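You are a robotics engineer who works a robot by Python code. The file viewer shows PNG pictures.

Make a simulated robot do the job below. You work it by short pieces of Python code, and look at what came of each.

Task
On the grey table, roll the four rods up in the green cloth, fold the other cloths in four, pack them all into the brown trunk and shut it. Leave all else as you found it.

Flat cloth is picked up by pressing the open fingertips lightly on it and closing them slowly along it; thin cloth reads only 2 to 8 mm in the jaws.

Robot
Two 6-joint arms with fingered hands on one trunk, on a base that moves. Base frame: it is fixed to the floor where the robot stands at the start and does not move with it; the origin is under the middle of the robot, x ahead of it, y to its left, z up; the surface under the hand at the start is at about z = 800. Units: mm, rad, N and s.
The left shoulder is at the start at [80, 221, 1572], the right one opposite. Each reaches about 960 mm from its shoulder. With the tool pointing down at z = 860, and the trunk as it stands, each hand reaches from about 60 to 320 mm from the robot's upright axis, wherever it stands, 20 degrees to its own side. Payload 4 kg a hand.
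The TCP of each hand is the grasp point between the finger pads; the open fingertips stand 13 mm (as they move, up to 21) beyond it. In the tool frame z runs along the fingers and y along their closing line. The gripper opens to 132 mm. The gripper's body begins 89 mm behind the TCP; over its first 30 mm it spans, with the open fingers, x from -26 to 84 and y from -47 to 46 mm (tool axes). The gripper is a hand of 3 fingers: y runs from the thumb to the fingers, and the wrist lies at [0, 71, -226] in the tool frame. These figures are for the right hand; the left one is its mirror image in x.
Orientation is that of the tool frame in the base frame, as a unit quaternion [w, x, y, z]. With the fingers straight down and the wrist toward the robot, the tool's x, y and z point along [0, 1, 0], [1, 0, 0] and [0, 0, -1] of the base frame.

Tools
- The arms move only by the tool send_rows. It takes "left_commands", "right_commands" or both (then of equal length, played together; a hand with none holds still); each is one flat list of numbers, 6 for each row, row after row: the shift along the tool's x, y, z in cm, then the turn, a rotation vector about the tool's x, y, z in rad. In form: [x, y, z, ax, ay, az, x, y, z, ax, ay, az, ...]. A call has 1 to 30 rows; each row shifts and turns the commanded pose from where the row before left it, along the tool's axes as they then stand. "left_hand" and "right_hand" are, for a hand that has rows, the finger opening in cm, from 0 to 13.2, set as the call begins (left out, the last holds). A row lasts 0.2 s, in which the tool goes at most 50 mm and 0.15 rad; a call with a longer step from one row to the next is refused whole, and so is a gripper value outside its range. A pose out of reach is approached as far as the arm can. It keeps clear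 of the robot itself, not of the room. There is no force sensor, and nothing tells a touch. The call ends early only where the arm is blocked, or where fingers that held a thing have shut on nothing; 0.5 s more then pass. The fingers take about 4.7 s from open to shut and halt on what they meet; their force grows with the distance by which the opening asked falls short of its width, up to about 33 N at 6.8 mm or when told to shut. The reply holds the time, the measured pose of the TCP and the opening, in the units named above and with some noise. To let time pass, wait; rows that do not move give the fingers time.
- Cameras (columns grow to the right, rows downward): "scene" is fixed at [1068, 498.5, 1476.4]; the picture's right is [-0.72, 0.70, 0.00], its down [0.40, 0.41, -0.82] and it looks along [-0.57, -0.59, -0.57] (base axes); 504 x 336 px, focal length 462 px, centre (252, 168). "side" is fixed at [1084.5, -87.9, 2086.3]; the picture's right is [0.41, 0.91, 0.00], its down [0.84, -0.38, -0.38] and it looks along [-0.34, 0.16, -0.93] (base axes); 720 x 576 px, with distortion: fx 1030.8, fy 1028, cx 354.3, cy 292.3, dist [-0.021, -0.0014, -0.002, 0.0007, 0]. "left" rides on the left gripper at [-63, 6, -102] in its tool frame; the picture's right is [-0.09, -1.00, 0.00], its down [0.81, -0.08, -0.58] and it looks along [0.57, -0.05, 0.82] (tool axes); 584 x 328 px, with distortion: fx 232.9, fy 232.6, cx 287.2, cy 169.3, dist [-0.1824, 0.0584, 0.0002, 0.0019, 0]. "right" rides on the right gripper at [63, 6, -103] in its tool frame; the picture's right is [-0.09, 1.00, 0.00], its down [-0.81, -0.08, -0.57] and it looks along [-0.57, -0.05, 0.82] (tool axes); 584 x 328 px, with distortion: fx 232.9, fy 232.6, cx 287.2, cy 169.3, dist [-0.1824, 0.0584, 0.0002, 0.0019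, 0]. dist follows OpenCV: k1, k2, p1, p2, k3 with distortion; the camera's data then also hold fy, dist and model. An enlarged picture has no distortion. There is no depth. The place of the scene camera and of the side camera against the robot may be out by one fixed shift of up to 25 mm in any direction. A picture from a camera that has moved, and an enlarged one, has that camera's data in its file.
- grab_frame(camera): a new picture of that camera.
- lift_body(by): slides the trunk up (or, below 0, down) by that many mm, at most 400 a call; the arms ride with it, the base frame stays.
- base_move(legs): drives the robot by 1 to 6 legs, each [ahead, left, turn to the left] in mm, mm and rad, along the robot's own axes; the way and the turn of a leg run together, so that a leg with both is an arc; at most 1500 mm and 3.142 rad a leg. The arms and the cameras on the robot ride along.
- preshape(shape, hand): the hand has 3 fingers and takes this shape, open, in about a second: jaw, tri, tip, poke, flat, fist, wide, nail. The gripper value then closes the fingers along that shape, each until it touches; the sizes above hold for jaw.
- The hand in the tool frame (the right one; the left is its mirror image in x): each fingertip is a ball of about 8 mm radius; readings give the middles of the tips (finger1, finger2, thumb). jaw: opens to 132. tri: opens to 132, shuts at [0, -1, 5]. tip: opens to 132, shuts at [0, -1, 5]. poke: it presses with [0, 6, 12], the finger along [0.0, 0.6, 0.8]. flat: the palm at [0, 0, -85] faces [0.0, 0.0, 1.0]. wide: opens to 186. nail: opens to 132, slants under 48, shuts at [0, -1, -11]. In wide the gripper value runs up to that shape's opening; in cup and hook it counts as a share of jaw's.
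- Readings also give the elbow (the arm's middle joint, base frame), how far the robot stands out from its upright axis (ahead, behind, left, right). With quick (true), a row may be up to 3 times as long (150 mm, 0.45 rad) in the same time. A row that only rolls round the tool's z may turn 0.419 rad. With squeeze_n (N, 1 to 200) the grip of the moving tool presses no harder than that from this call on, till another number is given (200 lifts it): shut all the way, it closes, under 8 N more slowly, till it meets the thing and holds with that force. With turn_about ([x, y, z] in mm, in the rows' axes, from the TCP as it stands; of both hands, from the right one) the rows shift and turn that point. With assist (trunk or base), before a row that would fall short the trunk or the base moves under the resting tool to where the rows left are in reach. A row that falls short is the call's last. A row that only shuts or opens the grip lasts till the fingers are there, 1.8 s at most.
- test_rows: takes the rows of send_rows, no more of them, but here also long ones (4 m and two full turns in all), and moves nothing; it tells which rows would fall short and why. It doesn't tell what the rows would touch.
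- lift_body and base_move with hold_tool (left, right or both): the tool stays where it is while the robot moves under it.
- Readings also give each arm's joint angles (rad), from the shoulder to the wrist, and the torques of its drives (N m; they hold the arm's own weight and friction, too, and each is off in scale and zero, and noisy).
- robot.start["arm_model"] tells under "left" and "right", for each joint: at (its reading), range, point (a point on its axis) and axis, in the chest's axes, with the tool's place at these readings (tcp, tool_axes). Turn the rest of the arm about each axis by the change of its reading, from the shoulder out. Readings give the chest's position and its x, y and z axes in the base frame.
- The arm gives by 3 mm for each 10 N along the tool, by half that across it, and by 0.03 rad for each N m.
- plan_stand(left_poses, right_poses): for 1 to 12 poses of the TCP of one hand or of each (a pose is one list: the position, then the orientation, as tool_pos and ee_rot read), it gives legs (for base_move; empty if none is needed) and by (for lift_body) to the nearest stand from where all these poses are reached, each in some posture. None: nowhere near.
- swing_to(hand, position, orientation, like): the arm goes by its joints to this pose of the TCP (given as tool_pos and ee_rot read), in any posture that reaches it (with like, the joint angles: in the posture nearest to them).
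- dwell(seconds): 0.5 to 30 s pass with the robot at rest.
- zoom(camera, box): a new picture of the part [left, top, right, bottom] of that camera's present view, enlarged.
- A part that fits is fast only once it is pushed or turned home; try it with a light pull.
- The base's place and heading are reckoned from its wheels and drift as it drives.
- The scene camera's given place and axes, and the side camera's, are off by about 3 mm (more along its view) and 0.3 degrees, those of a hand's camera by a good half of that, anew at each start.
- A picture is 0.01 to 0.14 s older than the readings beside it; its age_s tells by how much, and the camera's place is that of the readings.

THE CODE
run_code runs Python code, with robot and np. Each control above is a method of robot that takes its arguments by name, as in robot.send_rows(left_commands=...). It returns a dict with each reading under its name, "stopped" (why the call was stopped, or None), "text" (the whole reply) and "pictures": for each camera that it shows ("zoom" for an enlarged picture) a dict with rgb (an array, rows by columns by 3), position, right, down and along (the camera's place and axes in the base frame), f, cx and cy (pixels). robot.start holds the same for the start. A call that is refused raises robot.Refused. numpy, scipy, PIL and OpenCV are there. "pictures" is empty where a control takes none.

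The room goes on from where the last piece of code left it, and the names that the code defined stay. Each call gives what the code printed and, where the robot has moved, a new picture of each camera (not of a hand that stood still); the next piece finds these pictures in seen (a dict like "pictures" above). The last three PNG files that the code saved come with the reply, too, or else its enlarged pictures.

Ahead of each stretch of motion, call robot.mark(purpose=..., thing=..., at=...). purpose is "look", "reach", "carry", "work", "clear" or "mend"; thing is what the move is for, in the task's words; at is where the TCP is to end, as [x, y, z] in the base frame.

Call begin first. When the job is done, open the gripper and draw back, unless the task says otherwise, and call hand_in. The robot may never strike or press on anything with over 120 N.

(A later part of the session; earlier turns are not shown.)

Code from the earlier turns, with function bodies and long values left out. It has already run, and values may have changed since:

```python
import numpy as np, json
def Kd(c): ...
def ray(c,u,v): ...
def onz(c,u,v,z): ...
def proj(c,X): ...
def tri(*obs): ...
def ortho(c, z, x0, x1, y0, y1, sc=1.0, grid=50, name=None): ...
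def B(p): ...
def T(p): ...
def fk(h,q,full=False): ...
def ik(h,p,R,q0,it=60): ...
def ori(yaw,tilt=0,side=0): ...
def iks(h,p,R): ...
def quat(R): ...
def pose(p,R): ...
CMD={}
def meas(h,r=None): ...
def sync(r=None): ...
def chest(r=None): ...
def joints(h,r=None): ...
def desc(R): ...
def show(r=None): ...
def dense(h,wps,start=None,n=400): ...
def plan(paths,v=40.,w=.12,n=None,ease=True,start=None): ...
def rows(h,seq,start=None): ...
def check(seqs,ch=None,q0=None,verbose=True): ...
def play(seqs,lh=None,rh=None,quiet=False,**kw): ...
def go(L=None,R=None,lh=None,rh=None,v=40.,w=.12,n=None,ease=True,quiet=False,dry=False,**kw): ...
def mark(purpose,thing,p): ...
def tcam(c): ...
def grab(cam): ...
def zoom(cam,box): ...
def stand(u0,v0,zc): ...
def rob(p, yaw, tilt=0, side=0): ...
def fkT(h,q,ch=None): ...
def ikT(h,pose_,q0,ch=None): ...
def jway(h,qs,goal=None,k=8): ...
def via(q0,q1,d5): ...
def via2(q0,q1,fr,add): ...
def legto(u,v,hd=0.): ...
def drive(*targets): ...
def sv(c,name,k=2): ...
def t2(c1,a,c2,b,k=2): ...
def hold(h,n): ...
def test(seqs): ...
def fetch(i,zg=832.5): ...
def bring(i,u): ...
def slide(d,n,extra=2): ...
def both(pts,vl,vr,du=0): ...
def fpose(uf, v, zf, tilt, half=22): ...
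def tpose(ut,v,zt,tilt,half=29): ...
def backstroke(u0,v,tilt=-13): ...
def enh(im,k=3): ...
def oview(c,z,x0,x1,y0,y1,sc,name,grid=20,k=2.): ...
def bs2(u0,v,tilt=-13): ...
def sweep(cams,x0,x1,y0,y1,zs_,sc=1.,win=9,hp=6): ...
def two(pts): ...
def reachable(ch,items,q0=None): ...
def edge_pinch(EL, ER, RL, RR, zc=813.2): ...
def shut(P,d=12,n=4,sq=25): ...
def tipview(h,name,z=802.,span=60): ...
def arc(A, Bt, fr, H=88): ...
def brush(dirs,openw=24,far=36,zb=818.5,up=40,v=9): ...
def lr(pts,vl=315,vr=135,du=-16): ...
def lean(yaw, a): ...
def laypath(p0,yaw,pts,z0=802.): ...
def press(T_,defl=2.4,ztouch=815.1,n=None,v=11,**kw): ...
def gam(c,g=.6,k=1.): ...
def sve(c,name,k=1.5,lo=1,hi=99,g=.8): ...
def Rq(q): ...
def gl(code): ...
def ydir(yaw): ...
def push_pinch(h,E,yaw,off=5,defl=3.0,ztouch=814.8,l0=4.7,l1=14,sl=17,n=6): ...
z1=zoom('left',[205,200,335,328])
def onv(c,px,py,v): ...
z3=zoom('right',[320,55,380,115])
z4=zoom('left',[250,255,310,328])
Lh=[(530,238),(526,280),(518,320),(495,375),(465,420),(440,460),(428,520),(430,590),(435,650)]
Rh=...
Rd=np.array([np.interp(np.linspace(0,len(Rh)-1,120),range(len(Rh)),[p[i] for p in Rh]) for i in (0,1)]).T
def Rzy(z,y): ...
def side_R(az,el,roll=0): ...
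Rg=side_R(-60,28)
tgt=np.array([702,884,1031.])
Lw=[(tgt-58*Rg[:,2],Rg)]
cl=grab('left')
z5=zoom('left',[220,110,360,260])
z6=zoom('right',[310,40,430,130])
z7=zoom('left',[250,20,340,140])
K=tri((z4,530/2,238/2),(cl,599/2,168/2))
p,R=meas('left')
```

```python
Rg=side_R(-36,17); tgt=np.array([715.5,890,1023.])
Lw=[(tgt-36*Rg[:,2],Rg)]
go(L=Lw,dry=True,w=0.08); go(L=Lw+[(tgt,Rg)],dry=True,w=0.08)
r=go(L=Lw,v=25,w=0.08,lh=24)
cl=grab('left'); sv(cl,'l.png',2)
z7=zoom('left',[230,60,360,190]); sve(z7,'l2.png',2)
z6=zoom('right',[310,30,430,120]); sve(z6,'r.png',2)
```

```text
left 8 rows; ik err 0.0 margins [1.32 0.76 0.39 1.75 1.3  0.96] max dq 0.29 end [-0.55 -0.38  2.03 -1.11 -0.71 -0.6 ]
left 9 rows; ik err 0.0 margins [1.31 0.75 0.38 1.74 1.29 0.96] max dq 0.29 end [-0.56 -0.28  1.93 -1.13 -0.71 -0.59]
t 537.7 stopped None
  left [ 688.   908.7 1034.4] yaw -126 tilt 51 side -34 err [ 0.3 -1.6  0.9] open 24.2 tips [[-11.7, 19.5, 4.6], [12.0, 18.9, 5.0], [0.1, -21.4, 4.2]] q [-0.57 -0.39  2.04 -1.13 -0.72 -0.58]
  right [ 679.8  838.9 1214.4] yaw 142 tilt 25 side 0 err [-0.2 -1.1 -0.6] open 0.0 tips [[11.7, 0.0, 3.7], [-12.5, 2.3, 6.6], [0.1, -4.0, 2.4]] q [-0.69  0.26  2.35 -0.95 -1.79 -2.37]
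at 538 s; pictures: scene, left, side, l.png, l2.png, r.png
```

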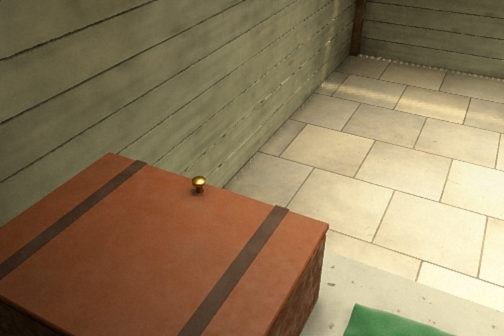

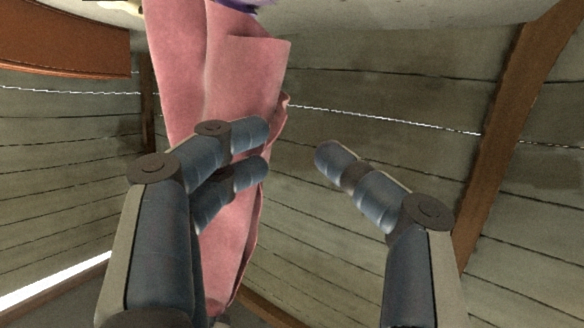

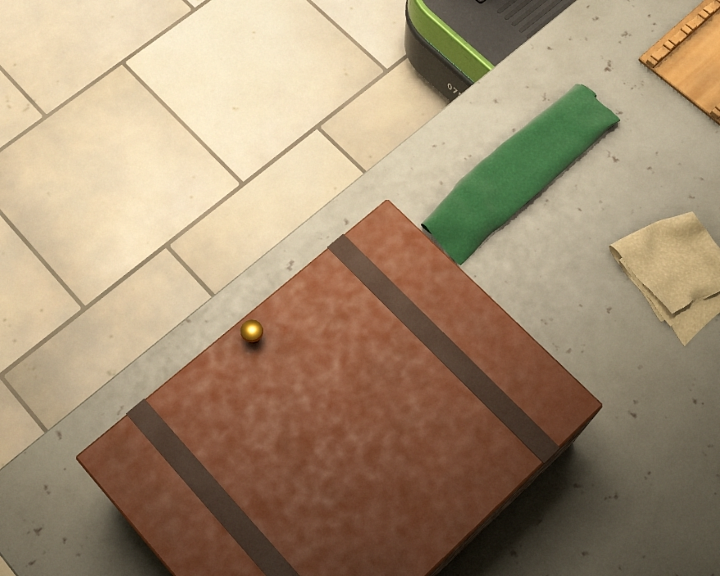

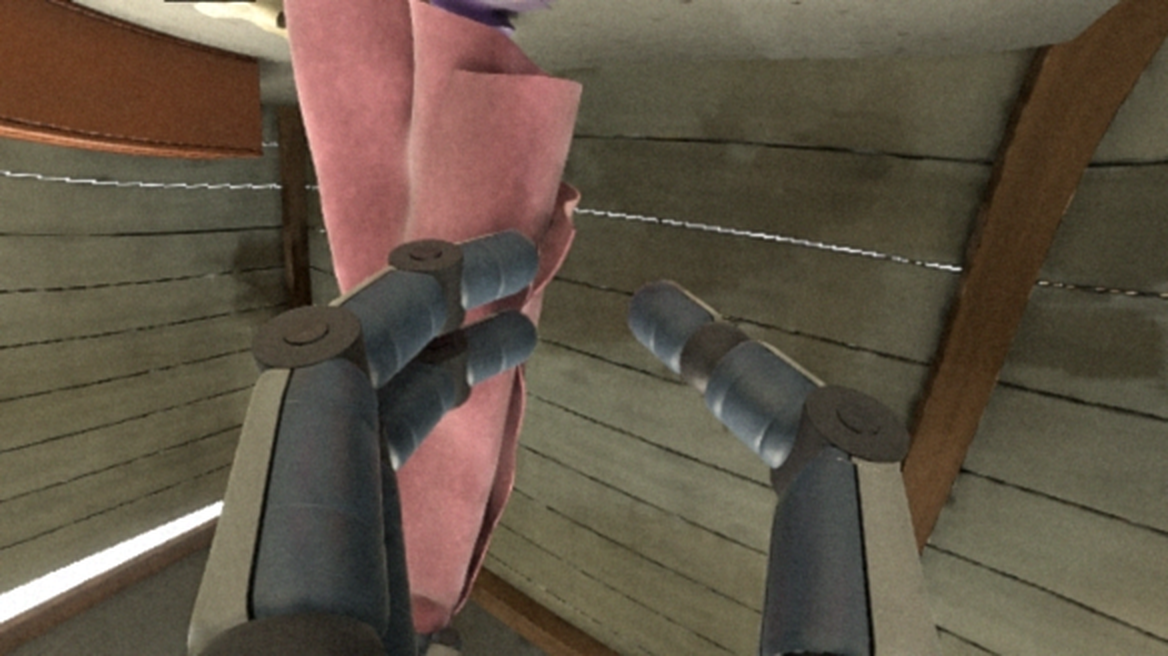

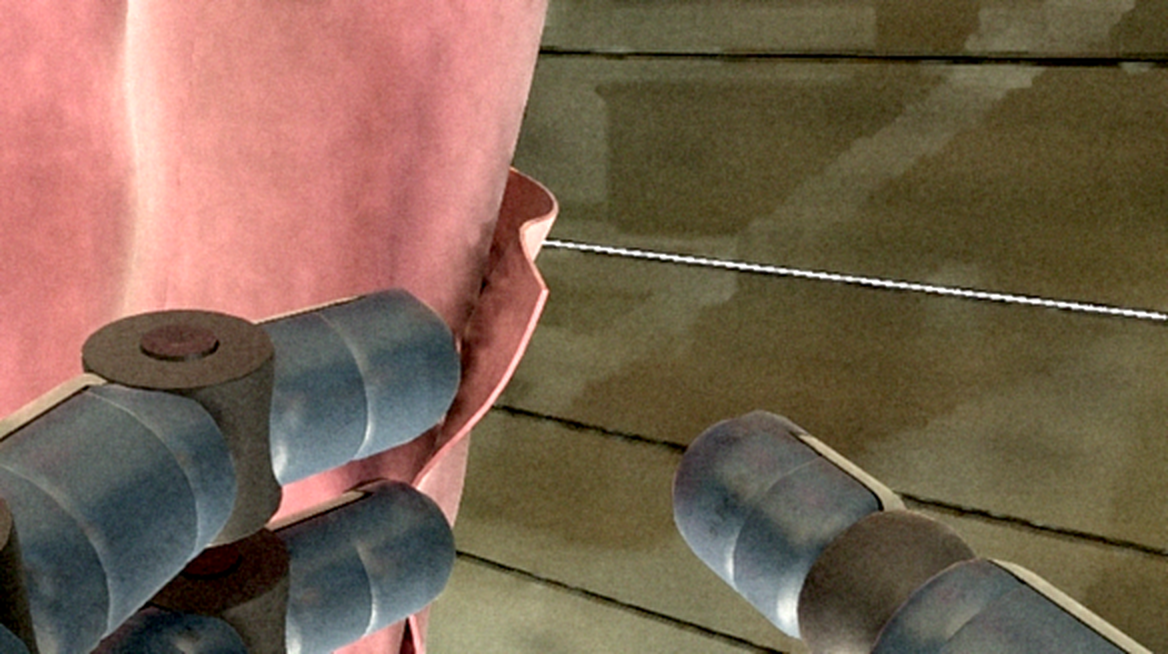

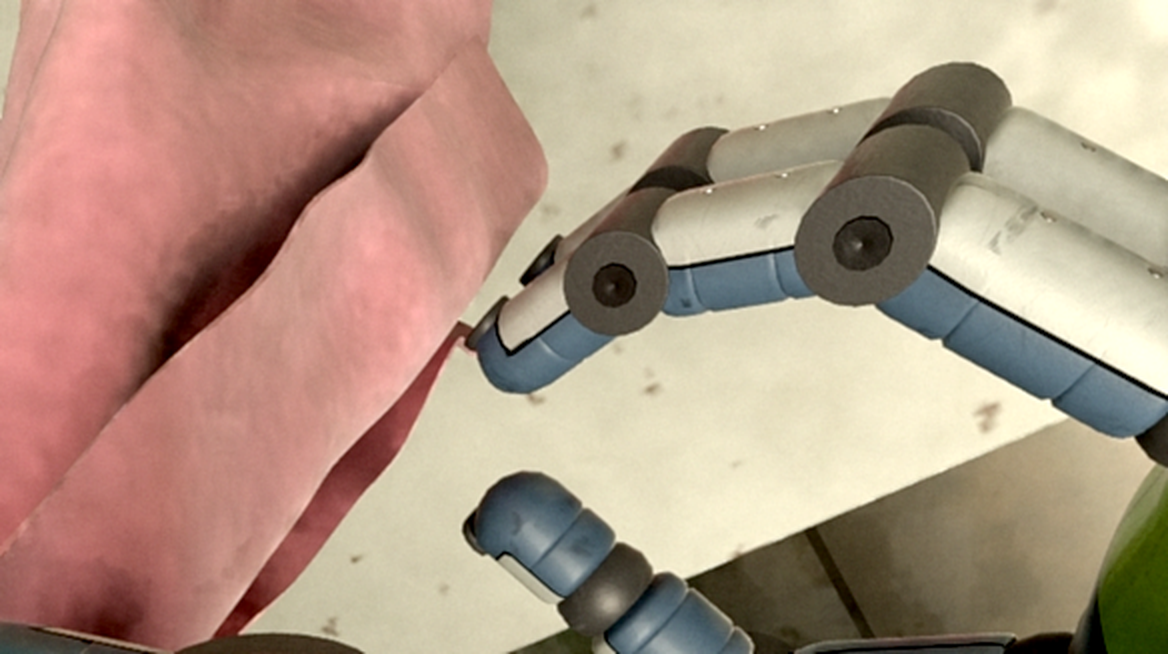

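```python
p,R=meas('left')
def loc(X): return (R.T@(np.array(X)-p)).round(1)
K=tri((z4,530/2,238/2),(z7,547/2,291/2)); print('K',K,loc(K[0]))
H7=[(547,291),(535,330),(520,360),(500,390),(480,412),(455,440),(430,465),(415,490),(400,520)]
Hd=np.array([np.interp(np.linspace(0,len(H7)-1,120),range(len(H7)),[q[i] for q in H7]) for i in (0,1)]).T
for q in Lh[:7]:
    res=[tri((z4,q[0]/2,q[1]/2),(z7,w_[0]/2,w_[1]/2)) for w_ in Hd]
    i=int(np.argmin([r_i[1][0] for r_i in res])); print(q,Hd[i].round(0),res[i],loc(res[i][0]))
H7=[(547,291),(534,262),(521,228),(530,220),(545,215),(557,205),(550,190),(530,177),(512,168)]
Hd=np.array([np.interp(np.linspace(0,len(H7)-1,120),range(len(H7)),[q[i] for q in H7]) for i in (0,1)]).T
for q in [(550,215),(580,204),(630,205),(680,207),(720,199),(736,190)]:
    res=[tri((z4,q[0]/2,q[1]/2),(z7,w_[0]/2,w_[1]/2)) for w_ in Hd]
    i=int(np.argmin([r_i[1][0] for r_i in res])); print(q,Hd[i].round(0),res[i],loc(res[i][0]))
print('flute',loc(tri((z1,695/2,225/2),(cl,581/2,84/2))[0]),loc(tri((z1,552/2,215/2),(cl,457/2,71/2))[0]))
```

```text
K (array([ 701.2,  898.2, 1015.3]), [0.2, 0.2]) [-13.4   0.7  21.7]
(530, 238) [546. 294.] (array([ 701.2,  898.1, 1015.5]), [0.0, 0.0]) [-13.2   0.8  21.7]
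(526, 280) [534. 332.] (array([ 701.7,  896.5, 1020.2]), [0.0, 0.0]) [-8.3  1.8 21.6]
(518, 320) [516. 367.] (array([ 701.9,  894.1, 1024.7]), [0.0, 0.0]) [-3.6  3.6 21.8]
(495, 375) [481. 411.] (array([ 700.9,  890. , 1030.9]), [0.0, 0.0]) [ 2.8  7.5 21.5]
(465, 420) [446. 449.] (array([ 698.5,  886.7, 1036.2]), [0.0, 0.0]) [ 7.9 11.6 20. ]
(440, 460) [419. 483.] (array([ 696.5,  884.3, 1040.8]), [0.0, 0.0]) [12.3 14.7 18.5]
(428, 520) [400. 520.] (array([ 697. ,  880.9, 1047.1]), [0.4, 0.4]) [19.  17.2 18.9]
(550, 215) [534. 262.] (array([ 704.8,  893.5, 1012.2]), [0.0, 0.0]) [-14.7   2.4  28. ]
(580, 204) [524. 237.] (array([ 710.6,  887.7, 1009.8]), [0.0, 0.0]) [-14.7   3.7  36.4]
(630, 205) [525. 224.] (array([ 719.9,  881.2, 1008.6]), [0.0, 0.0]) [-12.6   3.5  47.6]
(680, 207) [540. 217.] (array([ 728.7,  877.6, 1007.6]), [0.0, 0.0]) [-10.9   1.3  56.8]
(720, 199) [556. 202.] (array([ 735.6,  875.4, 1005.6]), [0.0, 0.0]) [-10.8  -1.   63.9]
(736, 190) [546. 188.] (array([ 739.9,  870.5, 1003.6]), [0.0, 0.0]) [-10.9   0.4  70.6]
flute [-47.3   2.3  64.5] [-51.   40.7  52.1]
at 538 s; pictures: none, as the robot has not moved
```

```python
p0,R0=CMD['left']
a=p0+R0@np.array([1.5,4.5,8]); b=p0+R0@np.array([2,4.5,33])
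r=go(L=[(a,R0),(b,R0)],v=10,quiet=True)
z7=zoom('left',[230,80,360,210]); sve(z7,'l1.png',1.5)
r=play(hold('left',5),lh=0,squeeze_n=30)
z8=zoom('left',[230,80,360,210]); sve(z8,'l2.png',1.5)
z6=zoom('right',[310,30,430,120]); sve(z6,'r.png',1.5)
```

```text
t 542.7 stopped None
  left [ 710.9  886.7 1025.8] yaw -126 tilt 51 side -34 err [-0.1 -1.   0. ] open 0.0 tips [[-11.8, 3.2, 6.8], [12.2, 5.1, 5.1], [0.0, -2.7, 3.4]] q [-0.59 -0.3   1.95 -1.14 -0.74 -0.57]
  right [ 679.8  838.8 1214.2] yaw 142 tilt 25 side 0 err [-0.2 -1.2 -0.8] open 0.0 tips [[11.7, 0.0, 3.7], [-12.5, 2.3, 6.6], [0.1, -4.0, 2.4]] q [-0.69  0.26  2.35 -0.95 -1.79 -2.37]
at 543 s; pictures: scene, left, side, l1.png, l2.png, r.png
```

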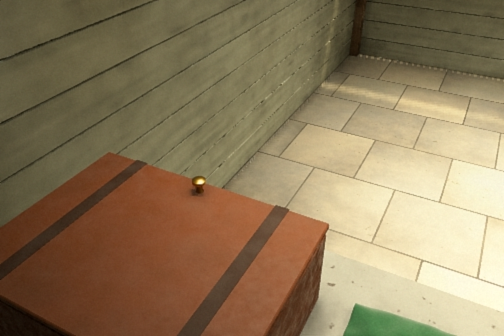

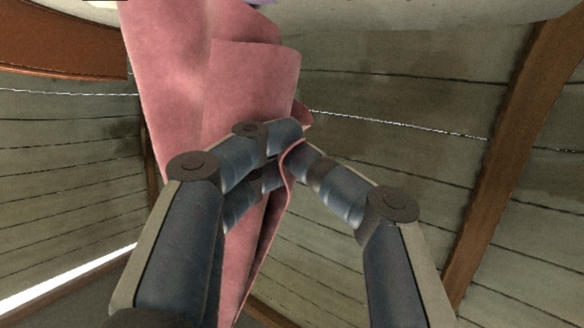

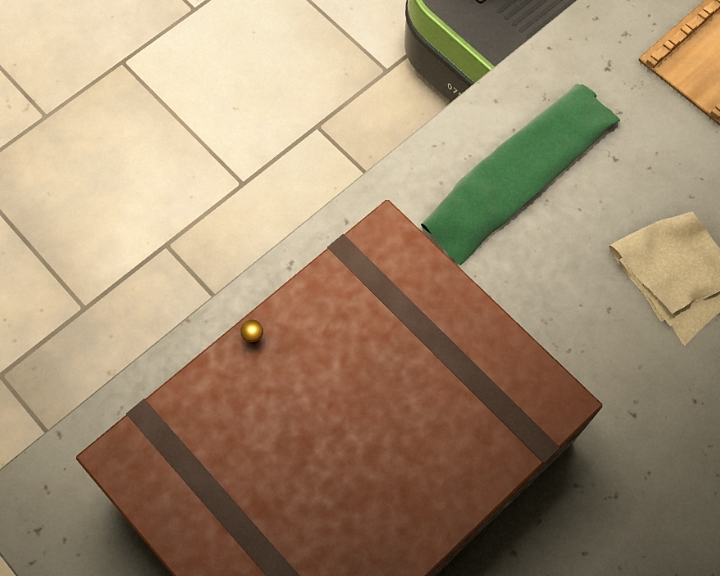

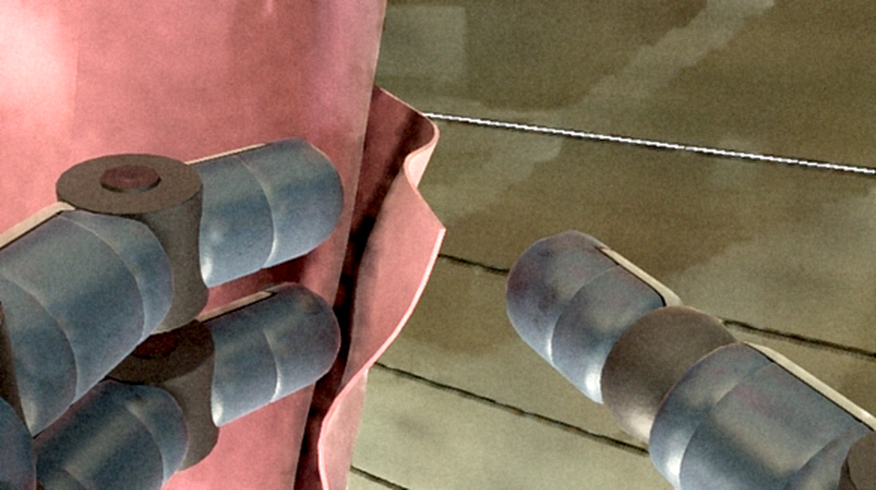

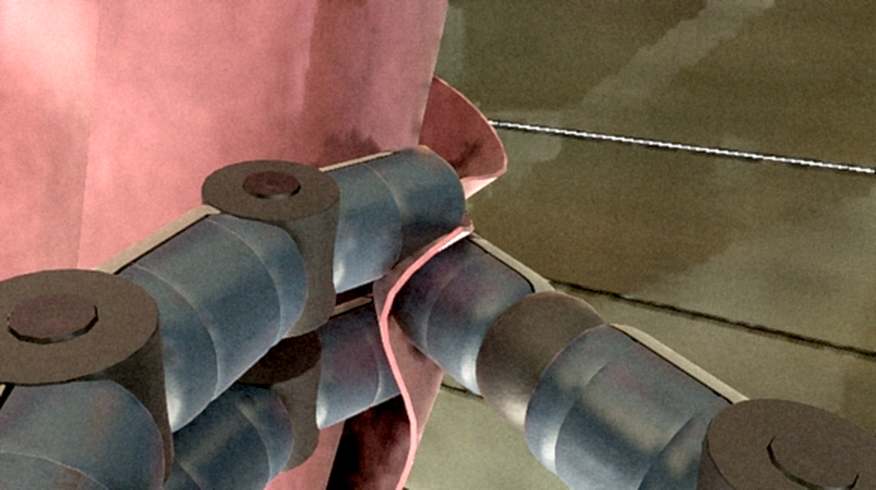

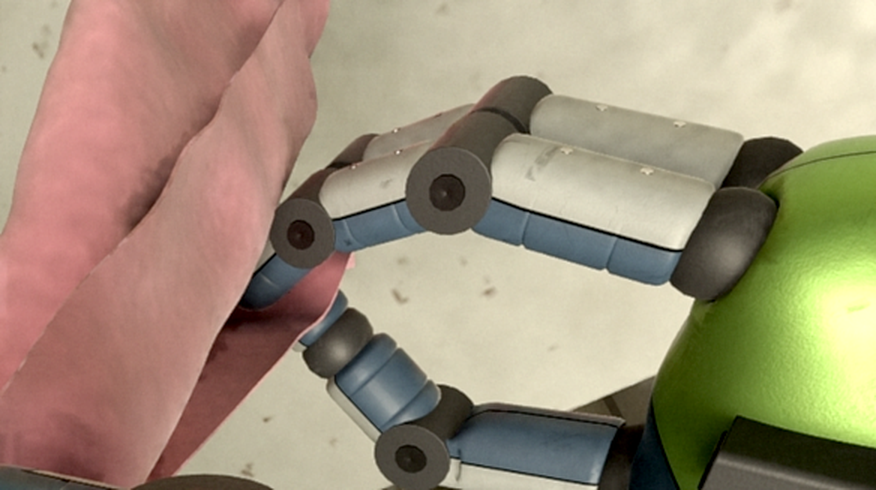

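```python
from scipy.spatial.transform import Rotation as Rot_, Slerp as Sl_
def rint(Ra,Rb,t): return Sl_([0,1],Rot_.from_matrix(np.array([Ra,Rb])))([t]).as_matrix()[0]
pl,Rl0=CMD['left']; pr,Rr0=CMD['right']
Rl1=ori(188,10,-10); Rr1=ori(152,10,0)
m0=(pl+pr)/2; m1=np.array([690,885,1085.]); d0=(pl-pr); L0=np.linalg.norm(d0); d0/=L0; d1=np.array([0,1.,0])
Lw=[];Rw=[]
for t in np.linspace(0,1,6)[1:]:
    ang=np.arccos(d0@d1); d=(np.sin((1-t)*ang)*d0+np.sin(t*ang)*d1)/np.sin(ang)
    m=m0+(m1-m0)*t; LL=L0+(188-L0)*min(1,2*t)
    Lw.append((m+d*LL/2,rint(Rl0,Rl1,t))); Rw.append((m-d*LL/2,rint(Rr0,Rr1,t)))
print(L0)
go(L=Lw,R=Rw,v=20,w=0.09,dry=True)
```

```text
197.57896562239222
left 17 rows; ik err 0.0 margins [1.31 0.85 0.31 1.77 0.57 0.31] max dq 0.21 end [-0.3   0.02  2.26 -0.2  -1.44 -2.69]
right 17 rows; ik err 0.0 margins [1.19 1.25 0.22 1.93 0.23 0.58] max dq 0.03 end [-0.46  0.1   2.17 -0.62 -1.63 -2.41]
at 543 s; pictures: none, as the robot has not moved
```

```python
mark('work','pink cloth',Lw[-1][0])
r=go(L=Lw,R=Rw,v=20,w=0.09)
cl=grab('left'); sve(cl,'l.png',2)
cr=grab('right'); sve(cr,'r.png',2)
```

```text
t 547.1 stopped None
  left [ 690.4  977.8 1084.7] yaw -171 tilt 10 side -10 err [ 0.4 -1.2 -0.3] open 0.0 tips [[-12.4, 0.6, 4.4], [12.2, 5.1, 5.1], [0.0, -2.7, 3.4]] q [-0.31  0.01  2.27 -0.19 -1.44 -2.69]
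  right [ 689.8  790.1 1084.7] yaw 152 tilt 10 side 0 err [-0.2 -0.9 -0.3] open 0.0 tips [[12.0, -0.4, 3.6], [-12.5, 2.3, 6.6], [0.1, -4.0, 2.4]] q [-0.47  0.09  2.2  -0.62 -1.63 -2.41]
at 548 s; pictures: scene, right, left, side, l.png, r.png
```

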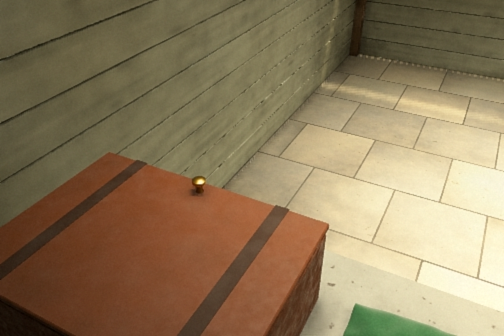

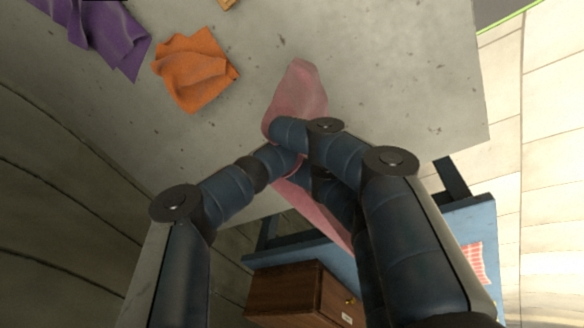

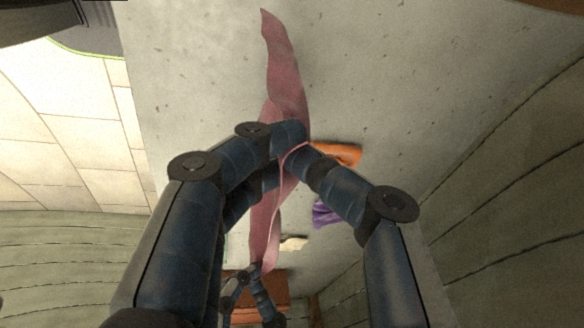

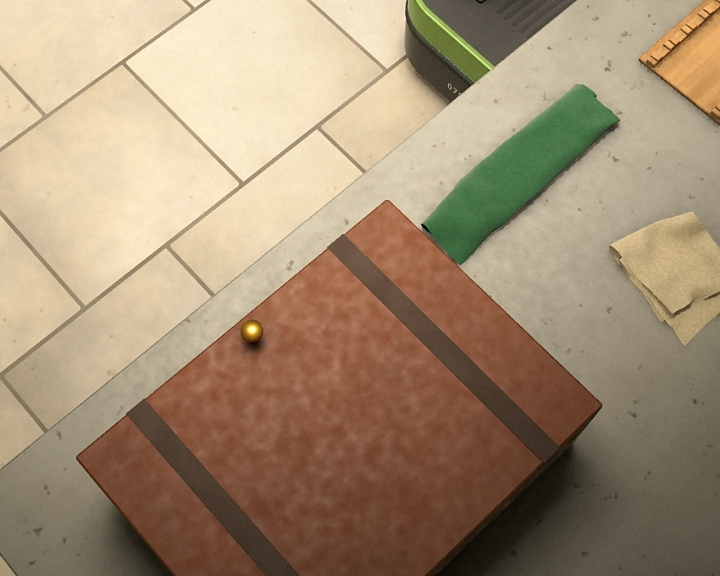

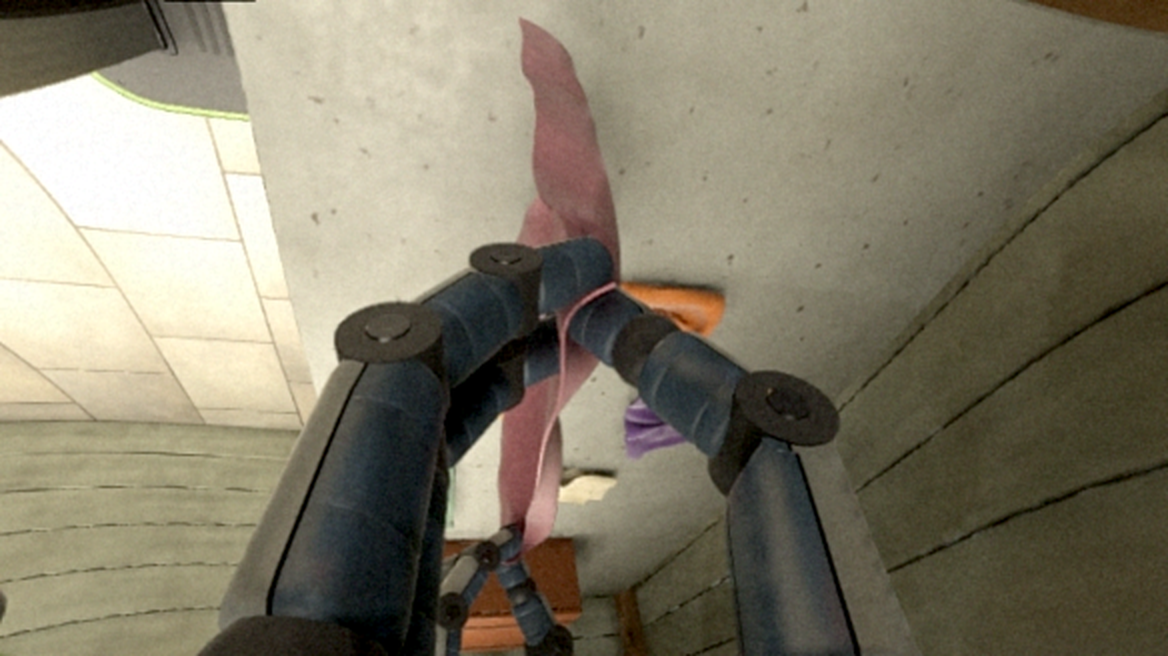

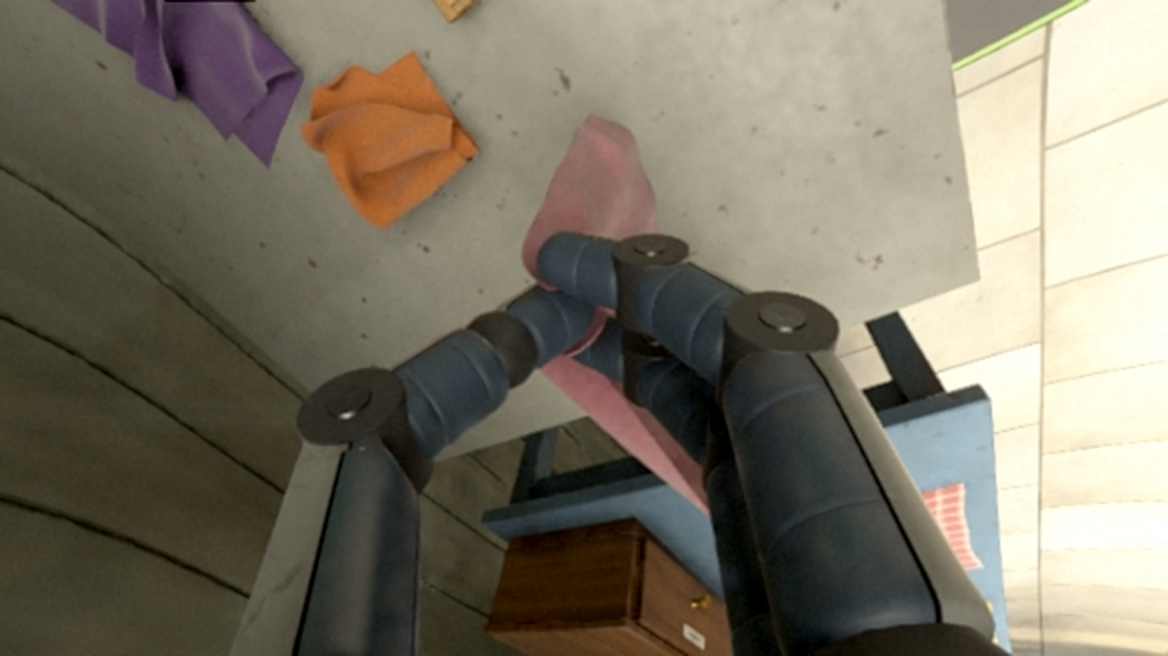

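```python
z1=zoom('left',[215,0,345,140]); sve(z1,'l.png',1.6)
z2=zoom('right',[235,40,355,140]); sve(z2,'r.png',1.6)
z3=zoom('left',[220,170,320,300]); sve(z3,'l2.png',1.6)
for z in (835,845,855,865): print(z,onz(cl,520/2,18/2,z).round(0),onz(cr,590/2,117/2,z).round(0))
print(cl['position'],cr['position'])
```

```text
835 [ 681. 1000.  835.] [719. 788. 835.]
845 [ 681. 1002.  845.] [717. 786. 845.]
855 [ 680. 1003.  855.] [714. 785. 855.]
865 [ 679. 1005.  865.] [712. 783. 865.]
[ 658.98270504 1056.99622254 1170.6       ] [ 636.71610826  736.70059555 1179.4       ]
at 548 s; pictures: l.png, r.png, l2.png
```

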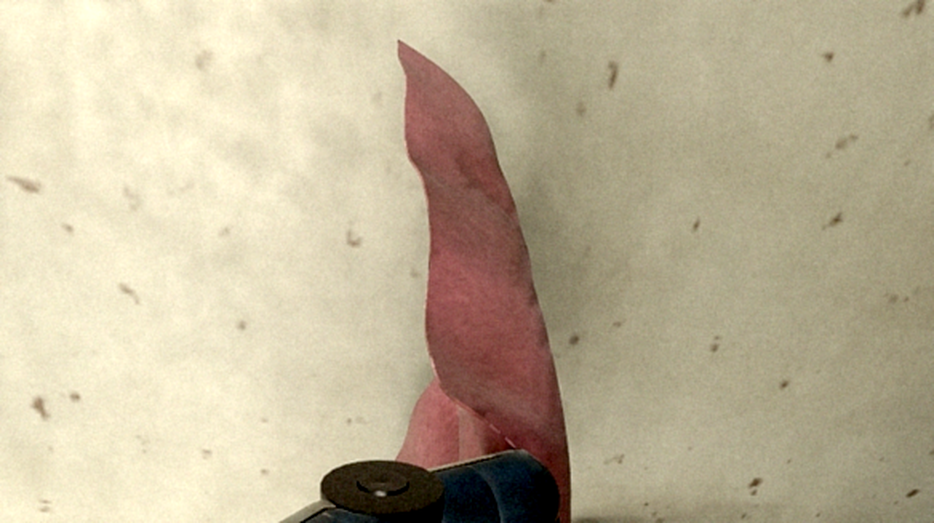

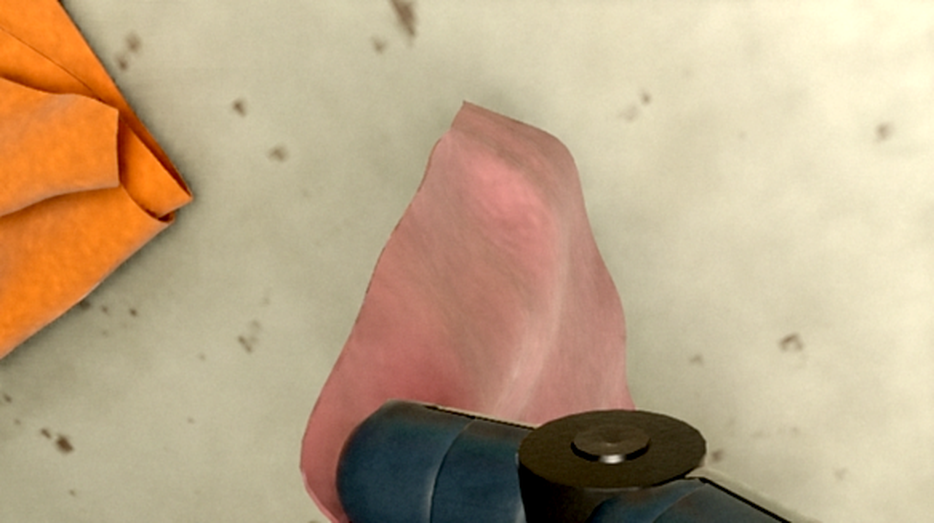

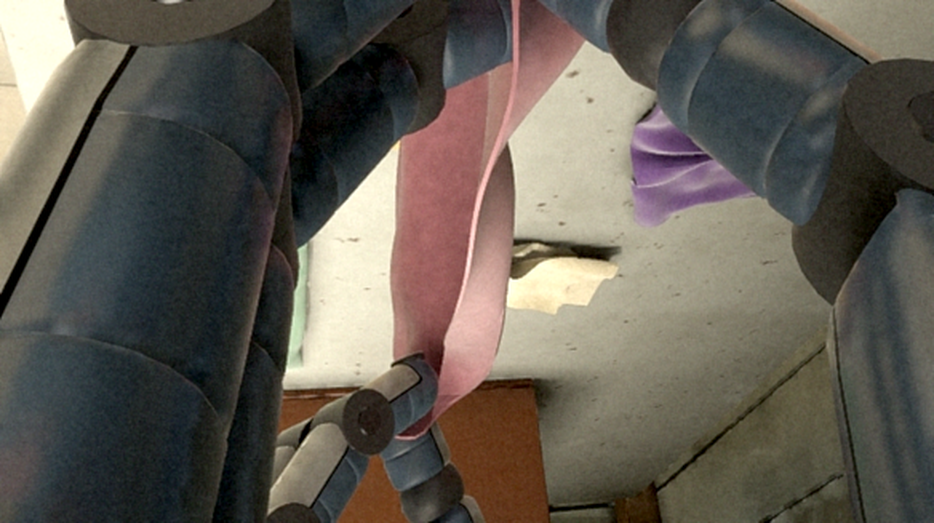

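```python
vl,vr=980,789
path=[(620,1068),(565,1042),(585,1022),(640,995),(705,955),(775,910)]
Lw=[([u,vl,z],ori(188,10,-8)) for u,z in path]
Rw=[([u,vr,z],ori(152,10,0)) for u,z in path]
go(L=Lw,R=Rw,v=22,dry=True)
mark('work','pink cloth, first fold',[775,885,910])
r=go(L=Lw,R=Rw,v=22)
cl=grab('left'); sve(cl,'l.png',2)
cr=grab('right'); sve(cr,'r.png',2)
```

```text
left 20 rows; ik err 0.0 margins [1.37 0.8  0.09 2.49 0.57 0.32] max dq 0.08 end [-0.26  0.09  1.64 -0.24 -0.9  -2.62]
right 20 rows; ik err 0.0 margins [1.19 0.91 0.17 2.13 0.36 0.6 ] max dq 0.08 end [-0.37  0.15  1.57 -0.63 -1.13 -2.15]
t 552.1 stopped None
  left [775.4 978.5 910.1] yaw -171 tilt 10 side -8 err [ 0.4 -1.5  0.1] open 0.0 tips [[-12.5, 0.5, 5.7], [12.2, 5.1, 5.1], [0.0, -2.7, 3.4]] q [-0.26  0.08  1.66 -0.24 -0.9  -2.62]
  right [775.2 788.2 909.5] yaw 152 tilt 10 side 0 err [ 0.2 -0.8 -0.5] open 0.0 tips [[12.0, -0.4, 3.6], [-12.5, 2.3, 6.6], [0.1, -4.0, 2.4]] q [-0.37  0.13  1.59 -0.63 -1.13 -2.15]
at 552 s; pictures: scene, right, left, side, l.png, r.png
```

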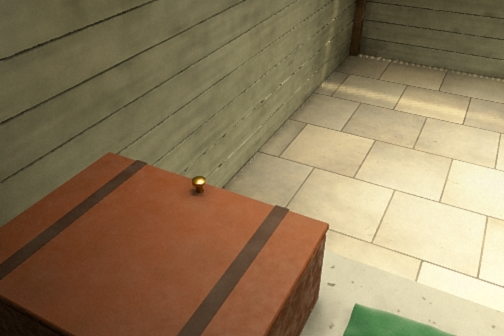

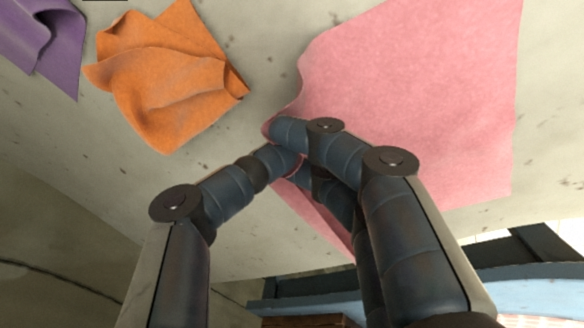

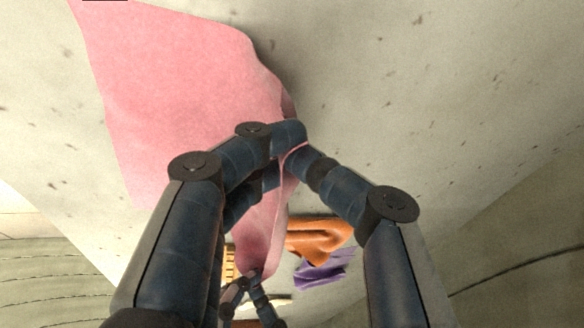

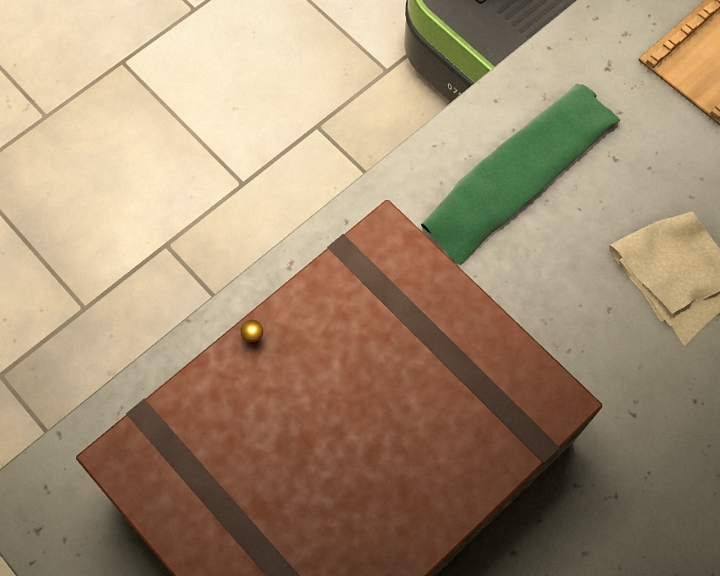

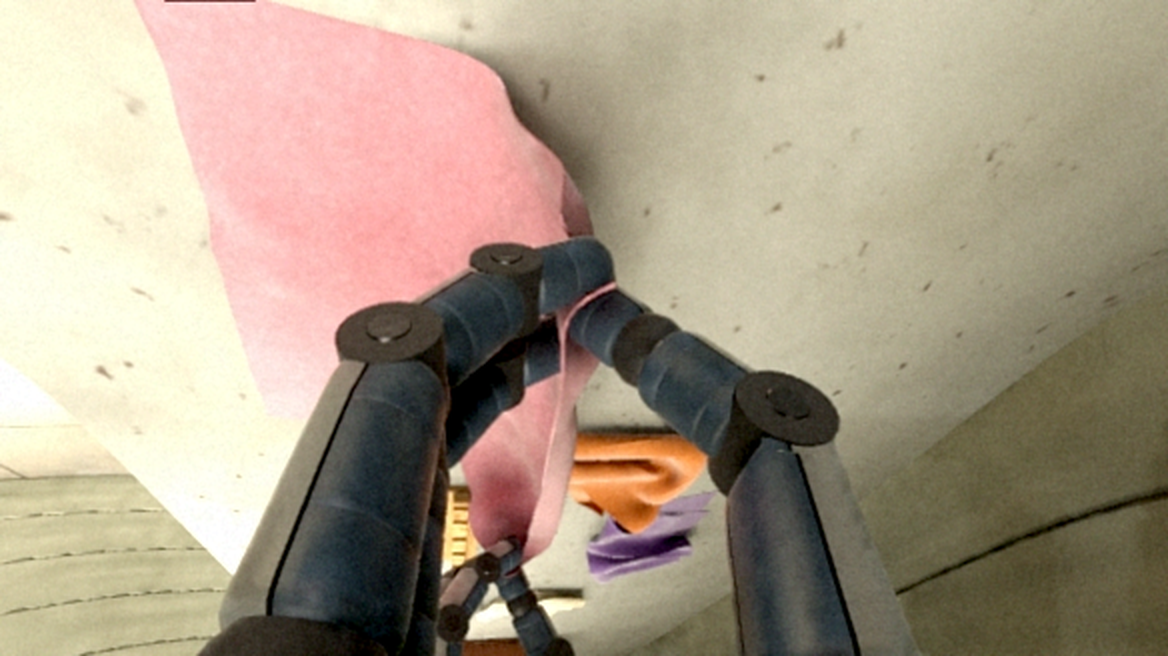

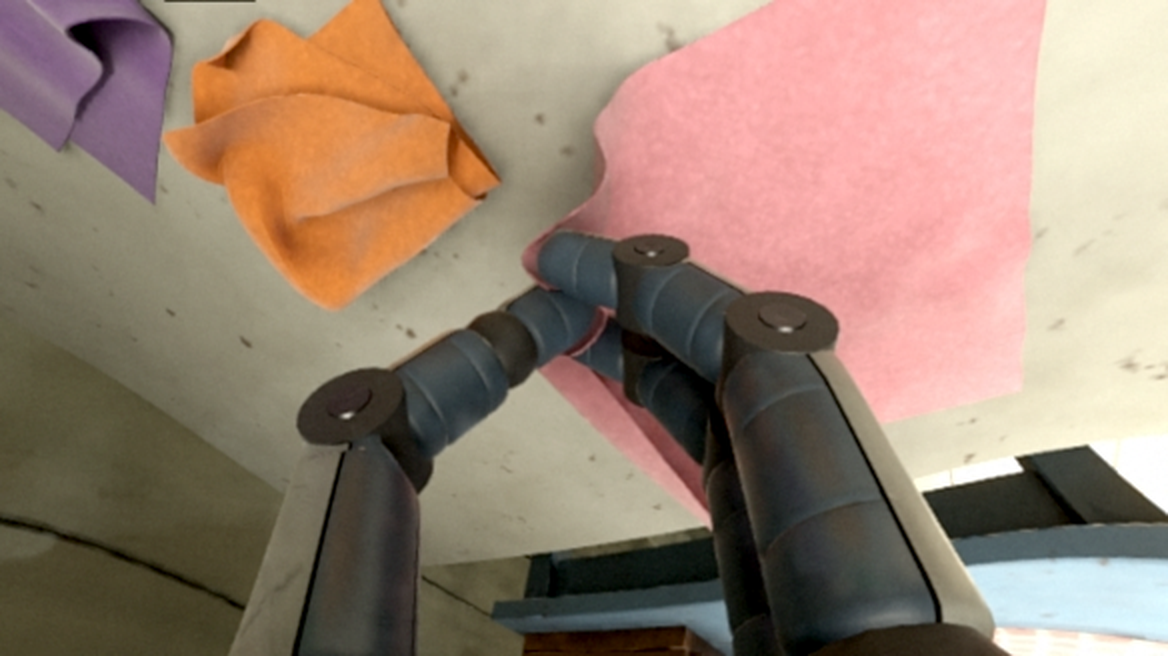

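```python
for p in [(135,0),(165,70),(212,240),(268,416),(265,2),(400,35),(490,68)]: print('L',p,onz(cl,p[0]/2,p[1]/2,802).round(0))
for p in [(1022,390),(1030,215),(1047,0),(770,2),(640,68),(885,422)]: print('R',p,onz(cr,p[0]/2,p[1]/2,802).round(0))
print(tri((cl,268/2,416/2),(cr,1047/2,0)))
oview(cr,802,560,820,720,1040,3,'or.png'); oview(cl,802,560,820,720,1040,3,'ol.png')
```

```text
L (135, 0) [ 627. 1009.  802.]
L (165, 70) [627. 989. 802.]
L (212, 240) [624. 913. 802.]
L (268, 416) [621. 770. 802.]
L (265, 2) [ 667. 1018.  802.]
L (400, 35) [ 714. 1015.  802.]
L (490, 68) [ 749. 1008.  802.]
R (1022, 390) [ 622. 1020.  802.]
R (1030, 215) [617. 896. 802.]
R (1047, 0) [614. 810. 802.]
R (770, 2) [690. 762. 802.]
R (640, 68) [743. 758. 802.]
R (885, 422) [ 701. 1015.  802.]
(array([630.9, 800.6, 825.3]), [4.1, 4.1])
at 552 s; pictures: or.png, ol.png
```

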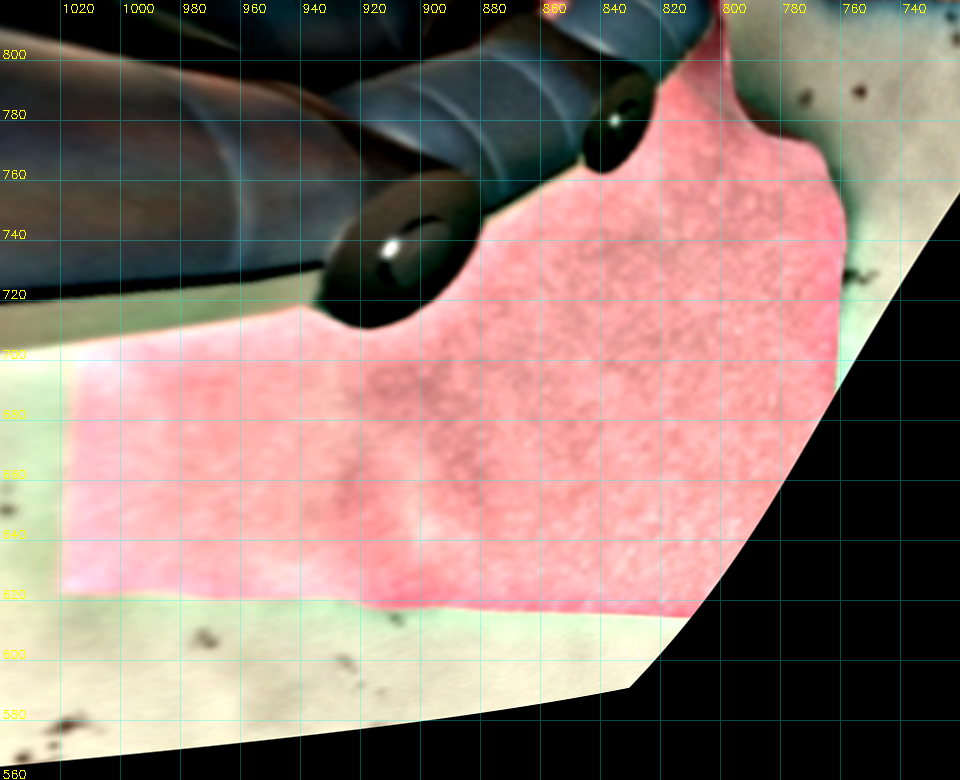

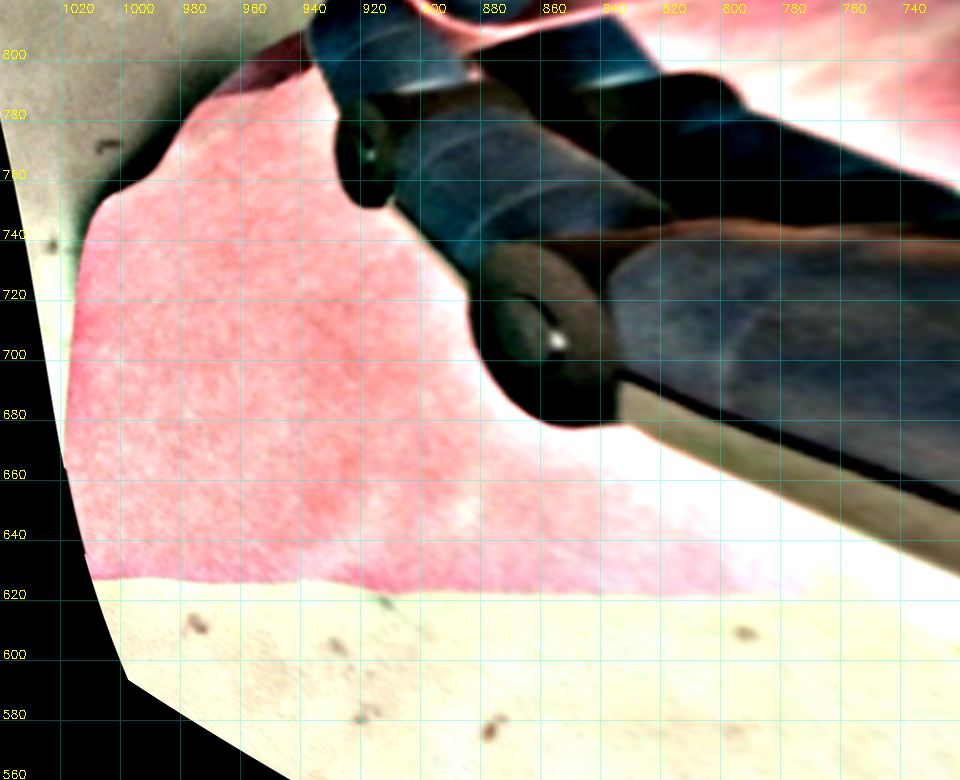

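```python
P=[(742,902,0.2),(702,880,0.5),(668,852,0.8),(643,823,1.0)]
Lw=[([u+1,980+(1002-980)*t,z],ori(188-6*t,10+15*t,-8*(1-t))) for u,z,t in P]
Rw=[([u-2,789+(797-789)*t,z-2*t],ori(152-7*t,10+4*t,0)) for u,z,t in P]
go(L=Lw,R=Rw,v=18,dry=True)
mark('work','pink cloth, first fold',[642,900,822])
r=go(L=Lw,R=Rw,v=18)
cl=grab('left'); sve(cl,'l.png',2)
cr=grab('right'); sve(cr,'r.png',2)
```

```text
left 12 rows; ik err 0.0 margins [1.41 0.82 0.78 1.83 1.12 0.39] max dq 0.12 end [-0.45 -0.33  1.69 -1.03 -0.51 -1.94]
right 12 rows; ik err 0.0 margins [1.28 0.99 0.87 1.99 0.86 0.86] max dq 0.06 end [-0.58 -0.16  1.63 -0.87 -1.12 -1.64]
t 555.1 stopped None
  left [644.7 999.6 823.5] yaw -178 tilt 25 side -0 err [ 0.7 -2.4  0.5] open 0.0 tips [[-12.5, 0.5, 5.7], [11.9, 5.4, 6.3], [0.5, -2.1, 4.6]] q [-0.46 -0.34  1.7  -1.04 -0.51 -1.93]
  right [641.3 797.7 820.6] yaw 145 tilt 14 side 0 err [ 0.3  0.7 -0.4] open 0.0 tips [[12.2, -0.2, 3.5], [-12.5, 2.3, 6.6], [0.1, -4.0, 2.4]] q [-0.59 -0.17  1.64 -0.87 -1.12 -1.64]
at 557 s; pictures: scene, right, left, side, l.png, r.png
```

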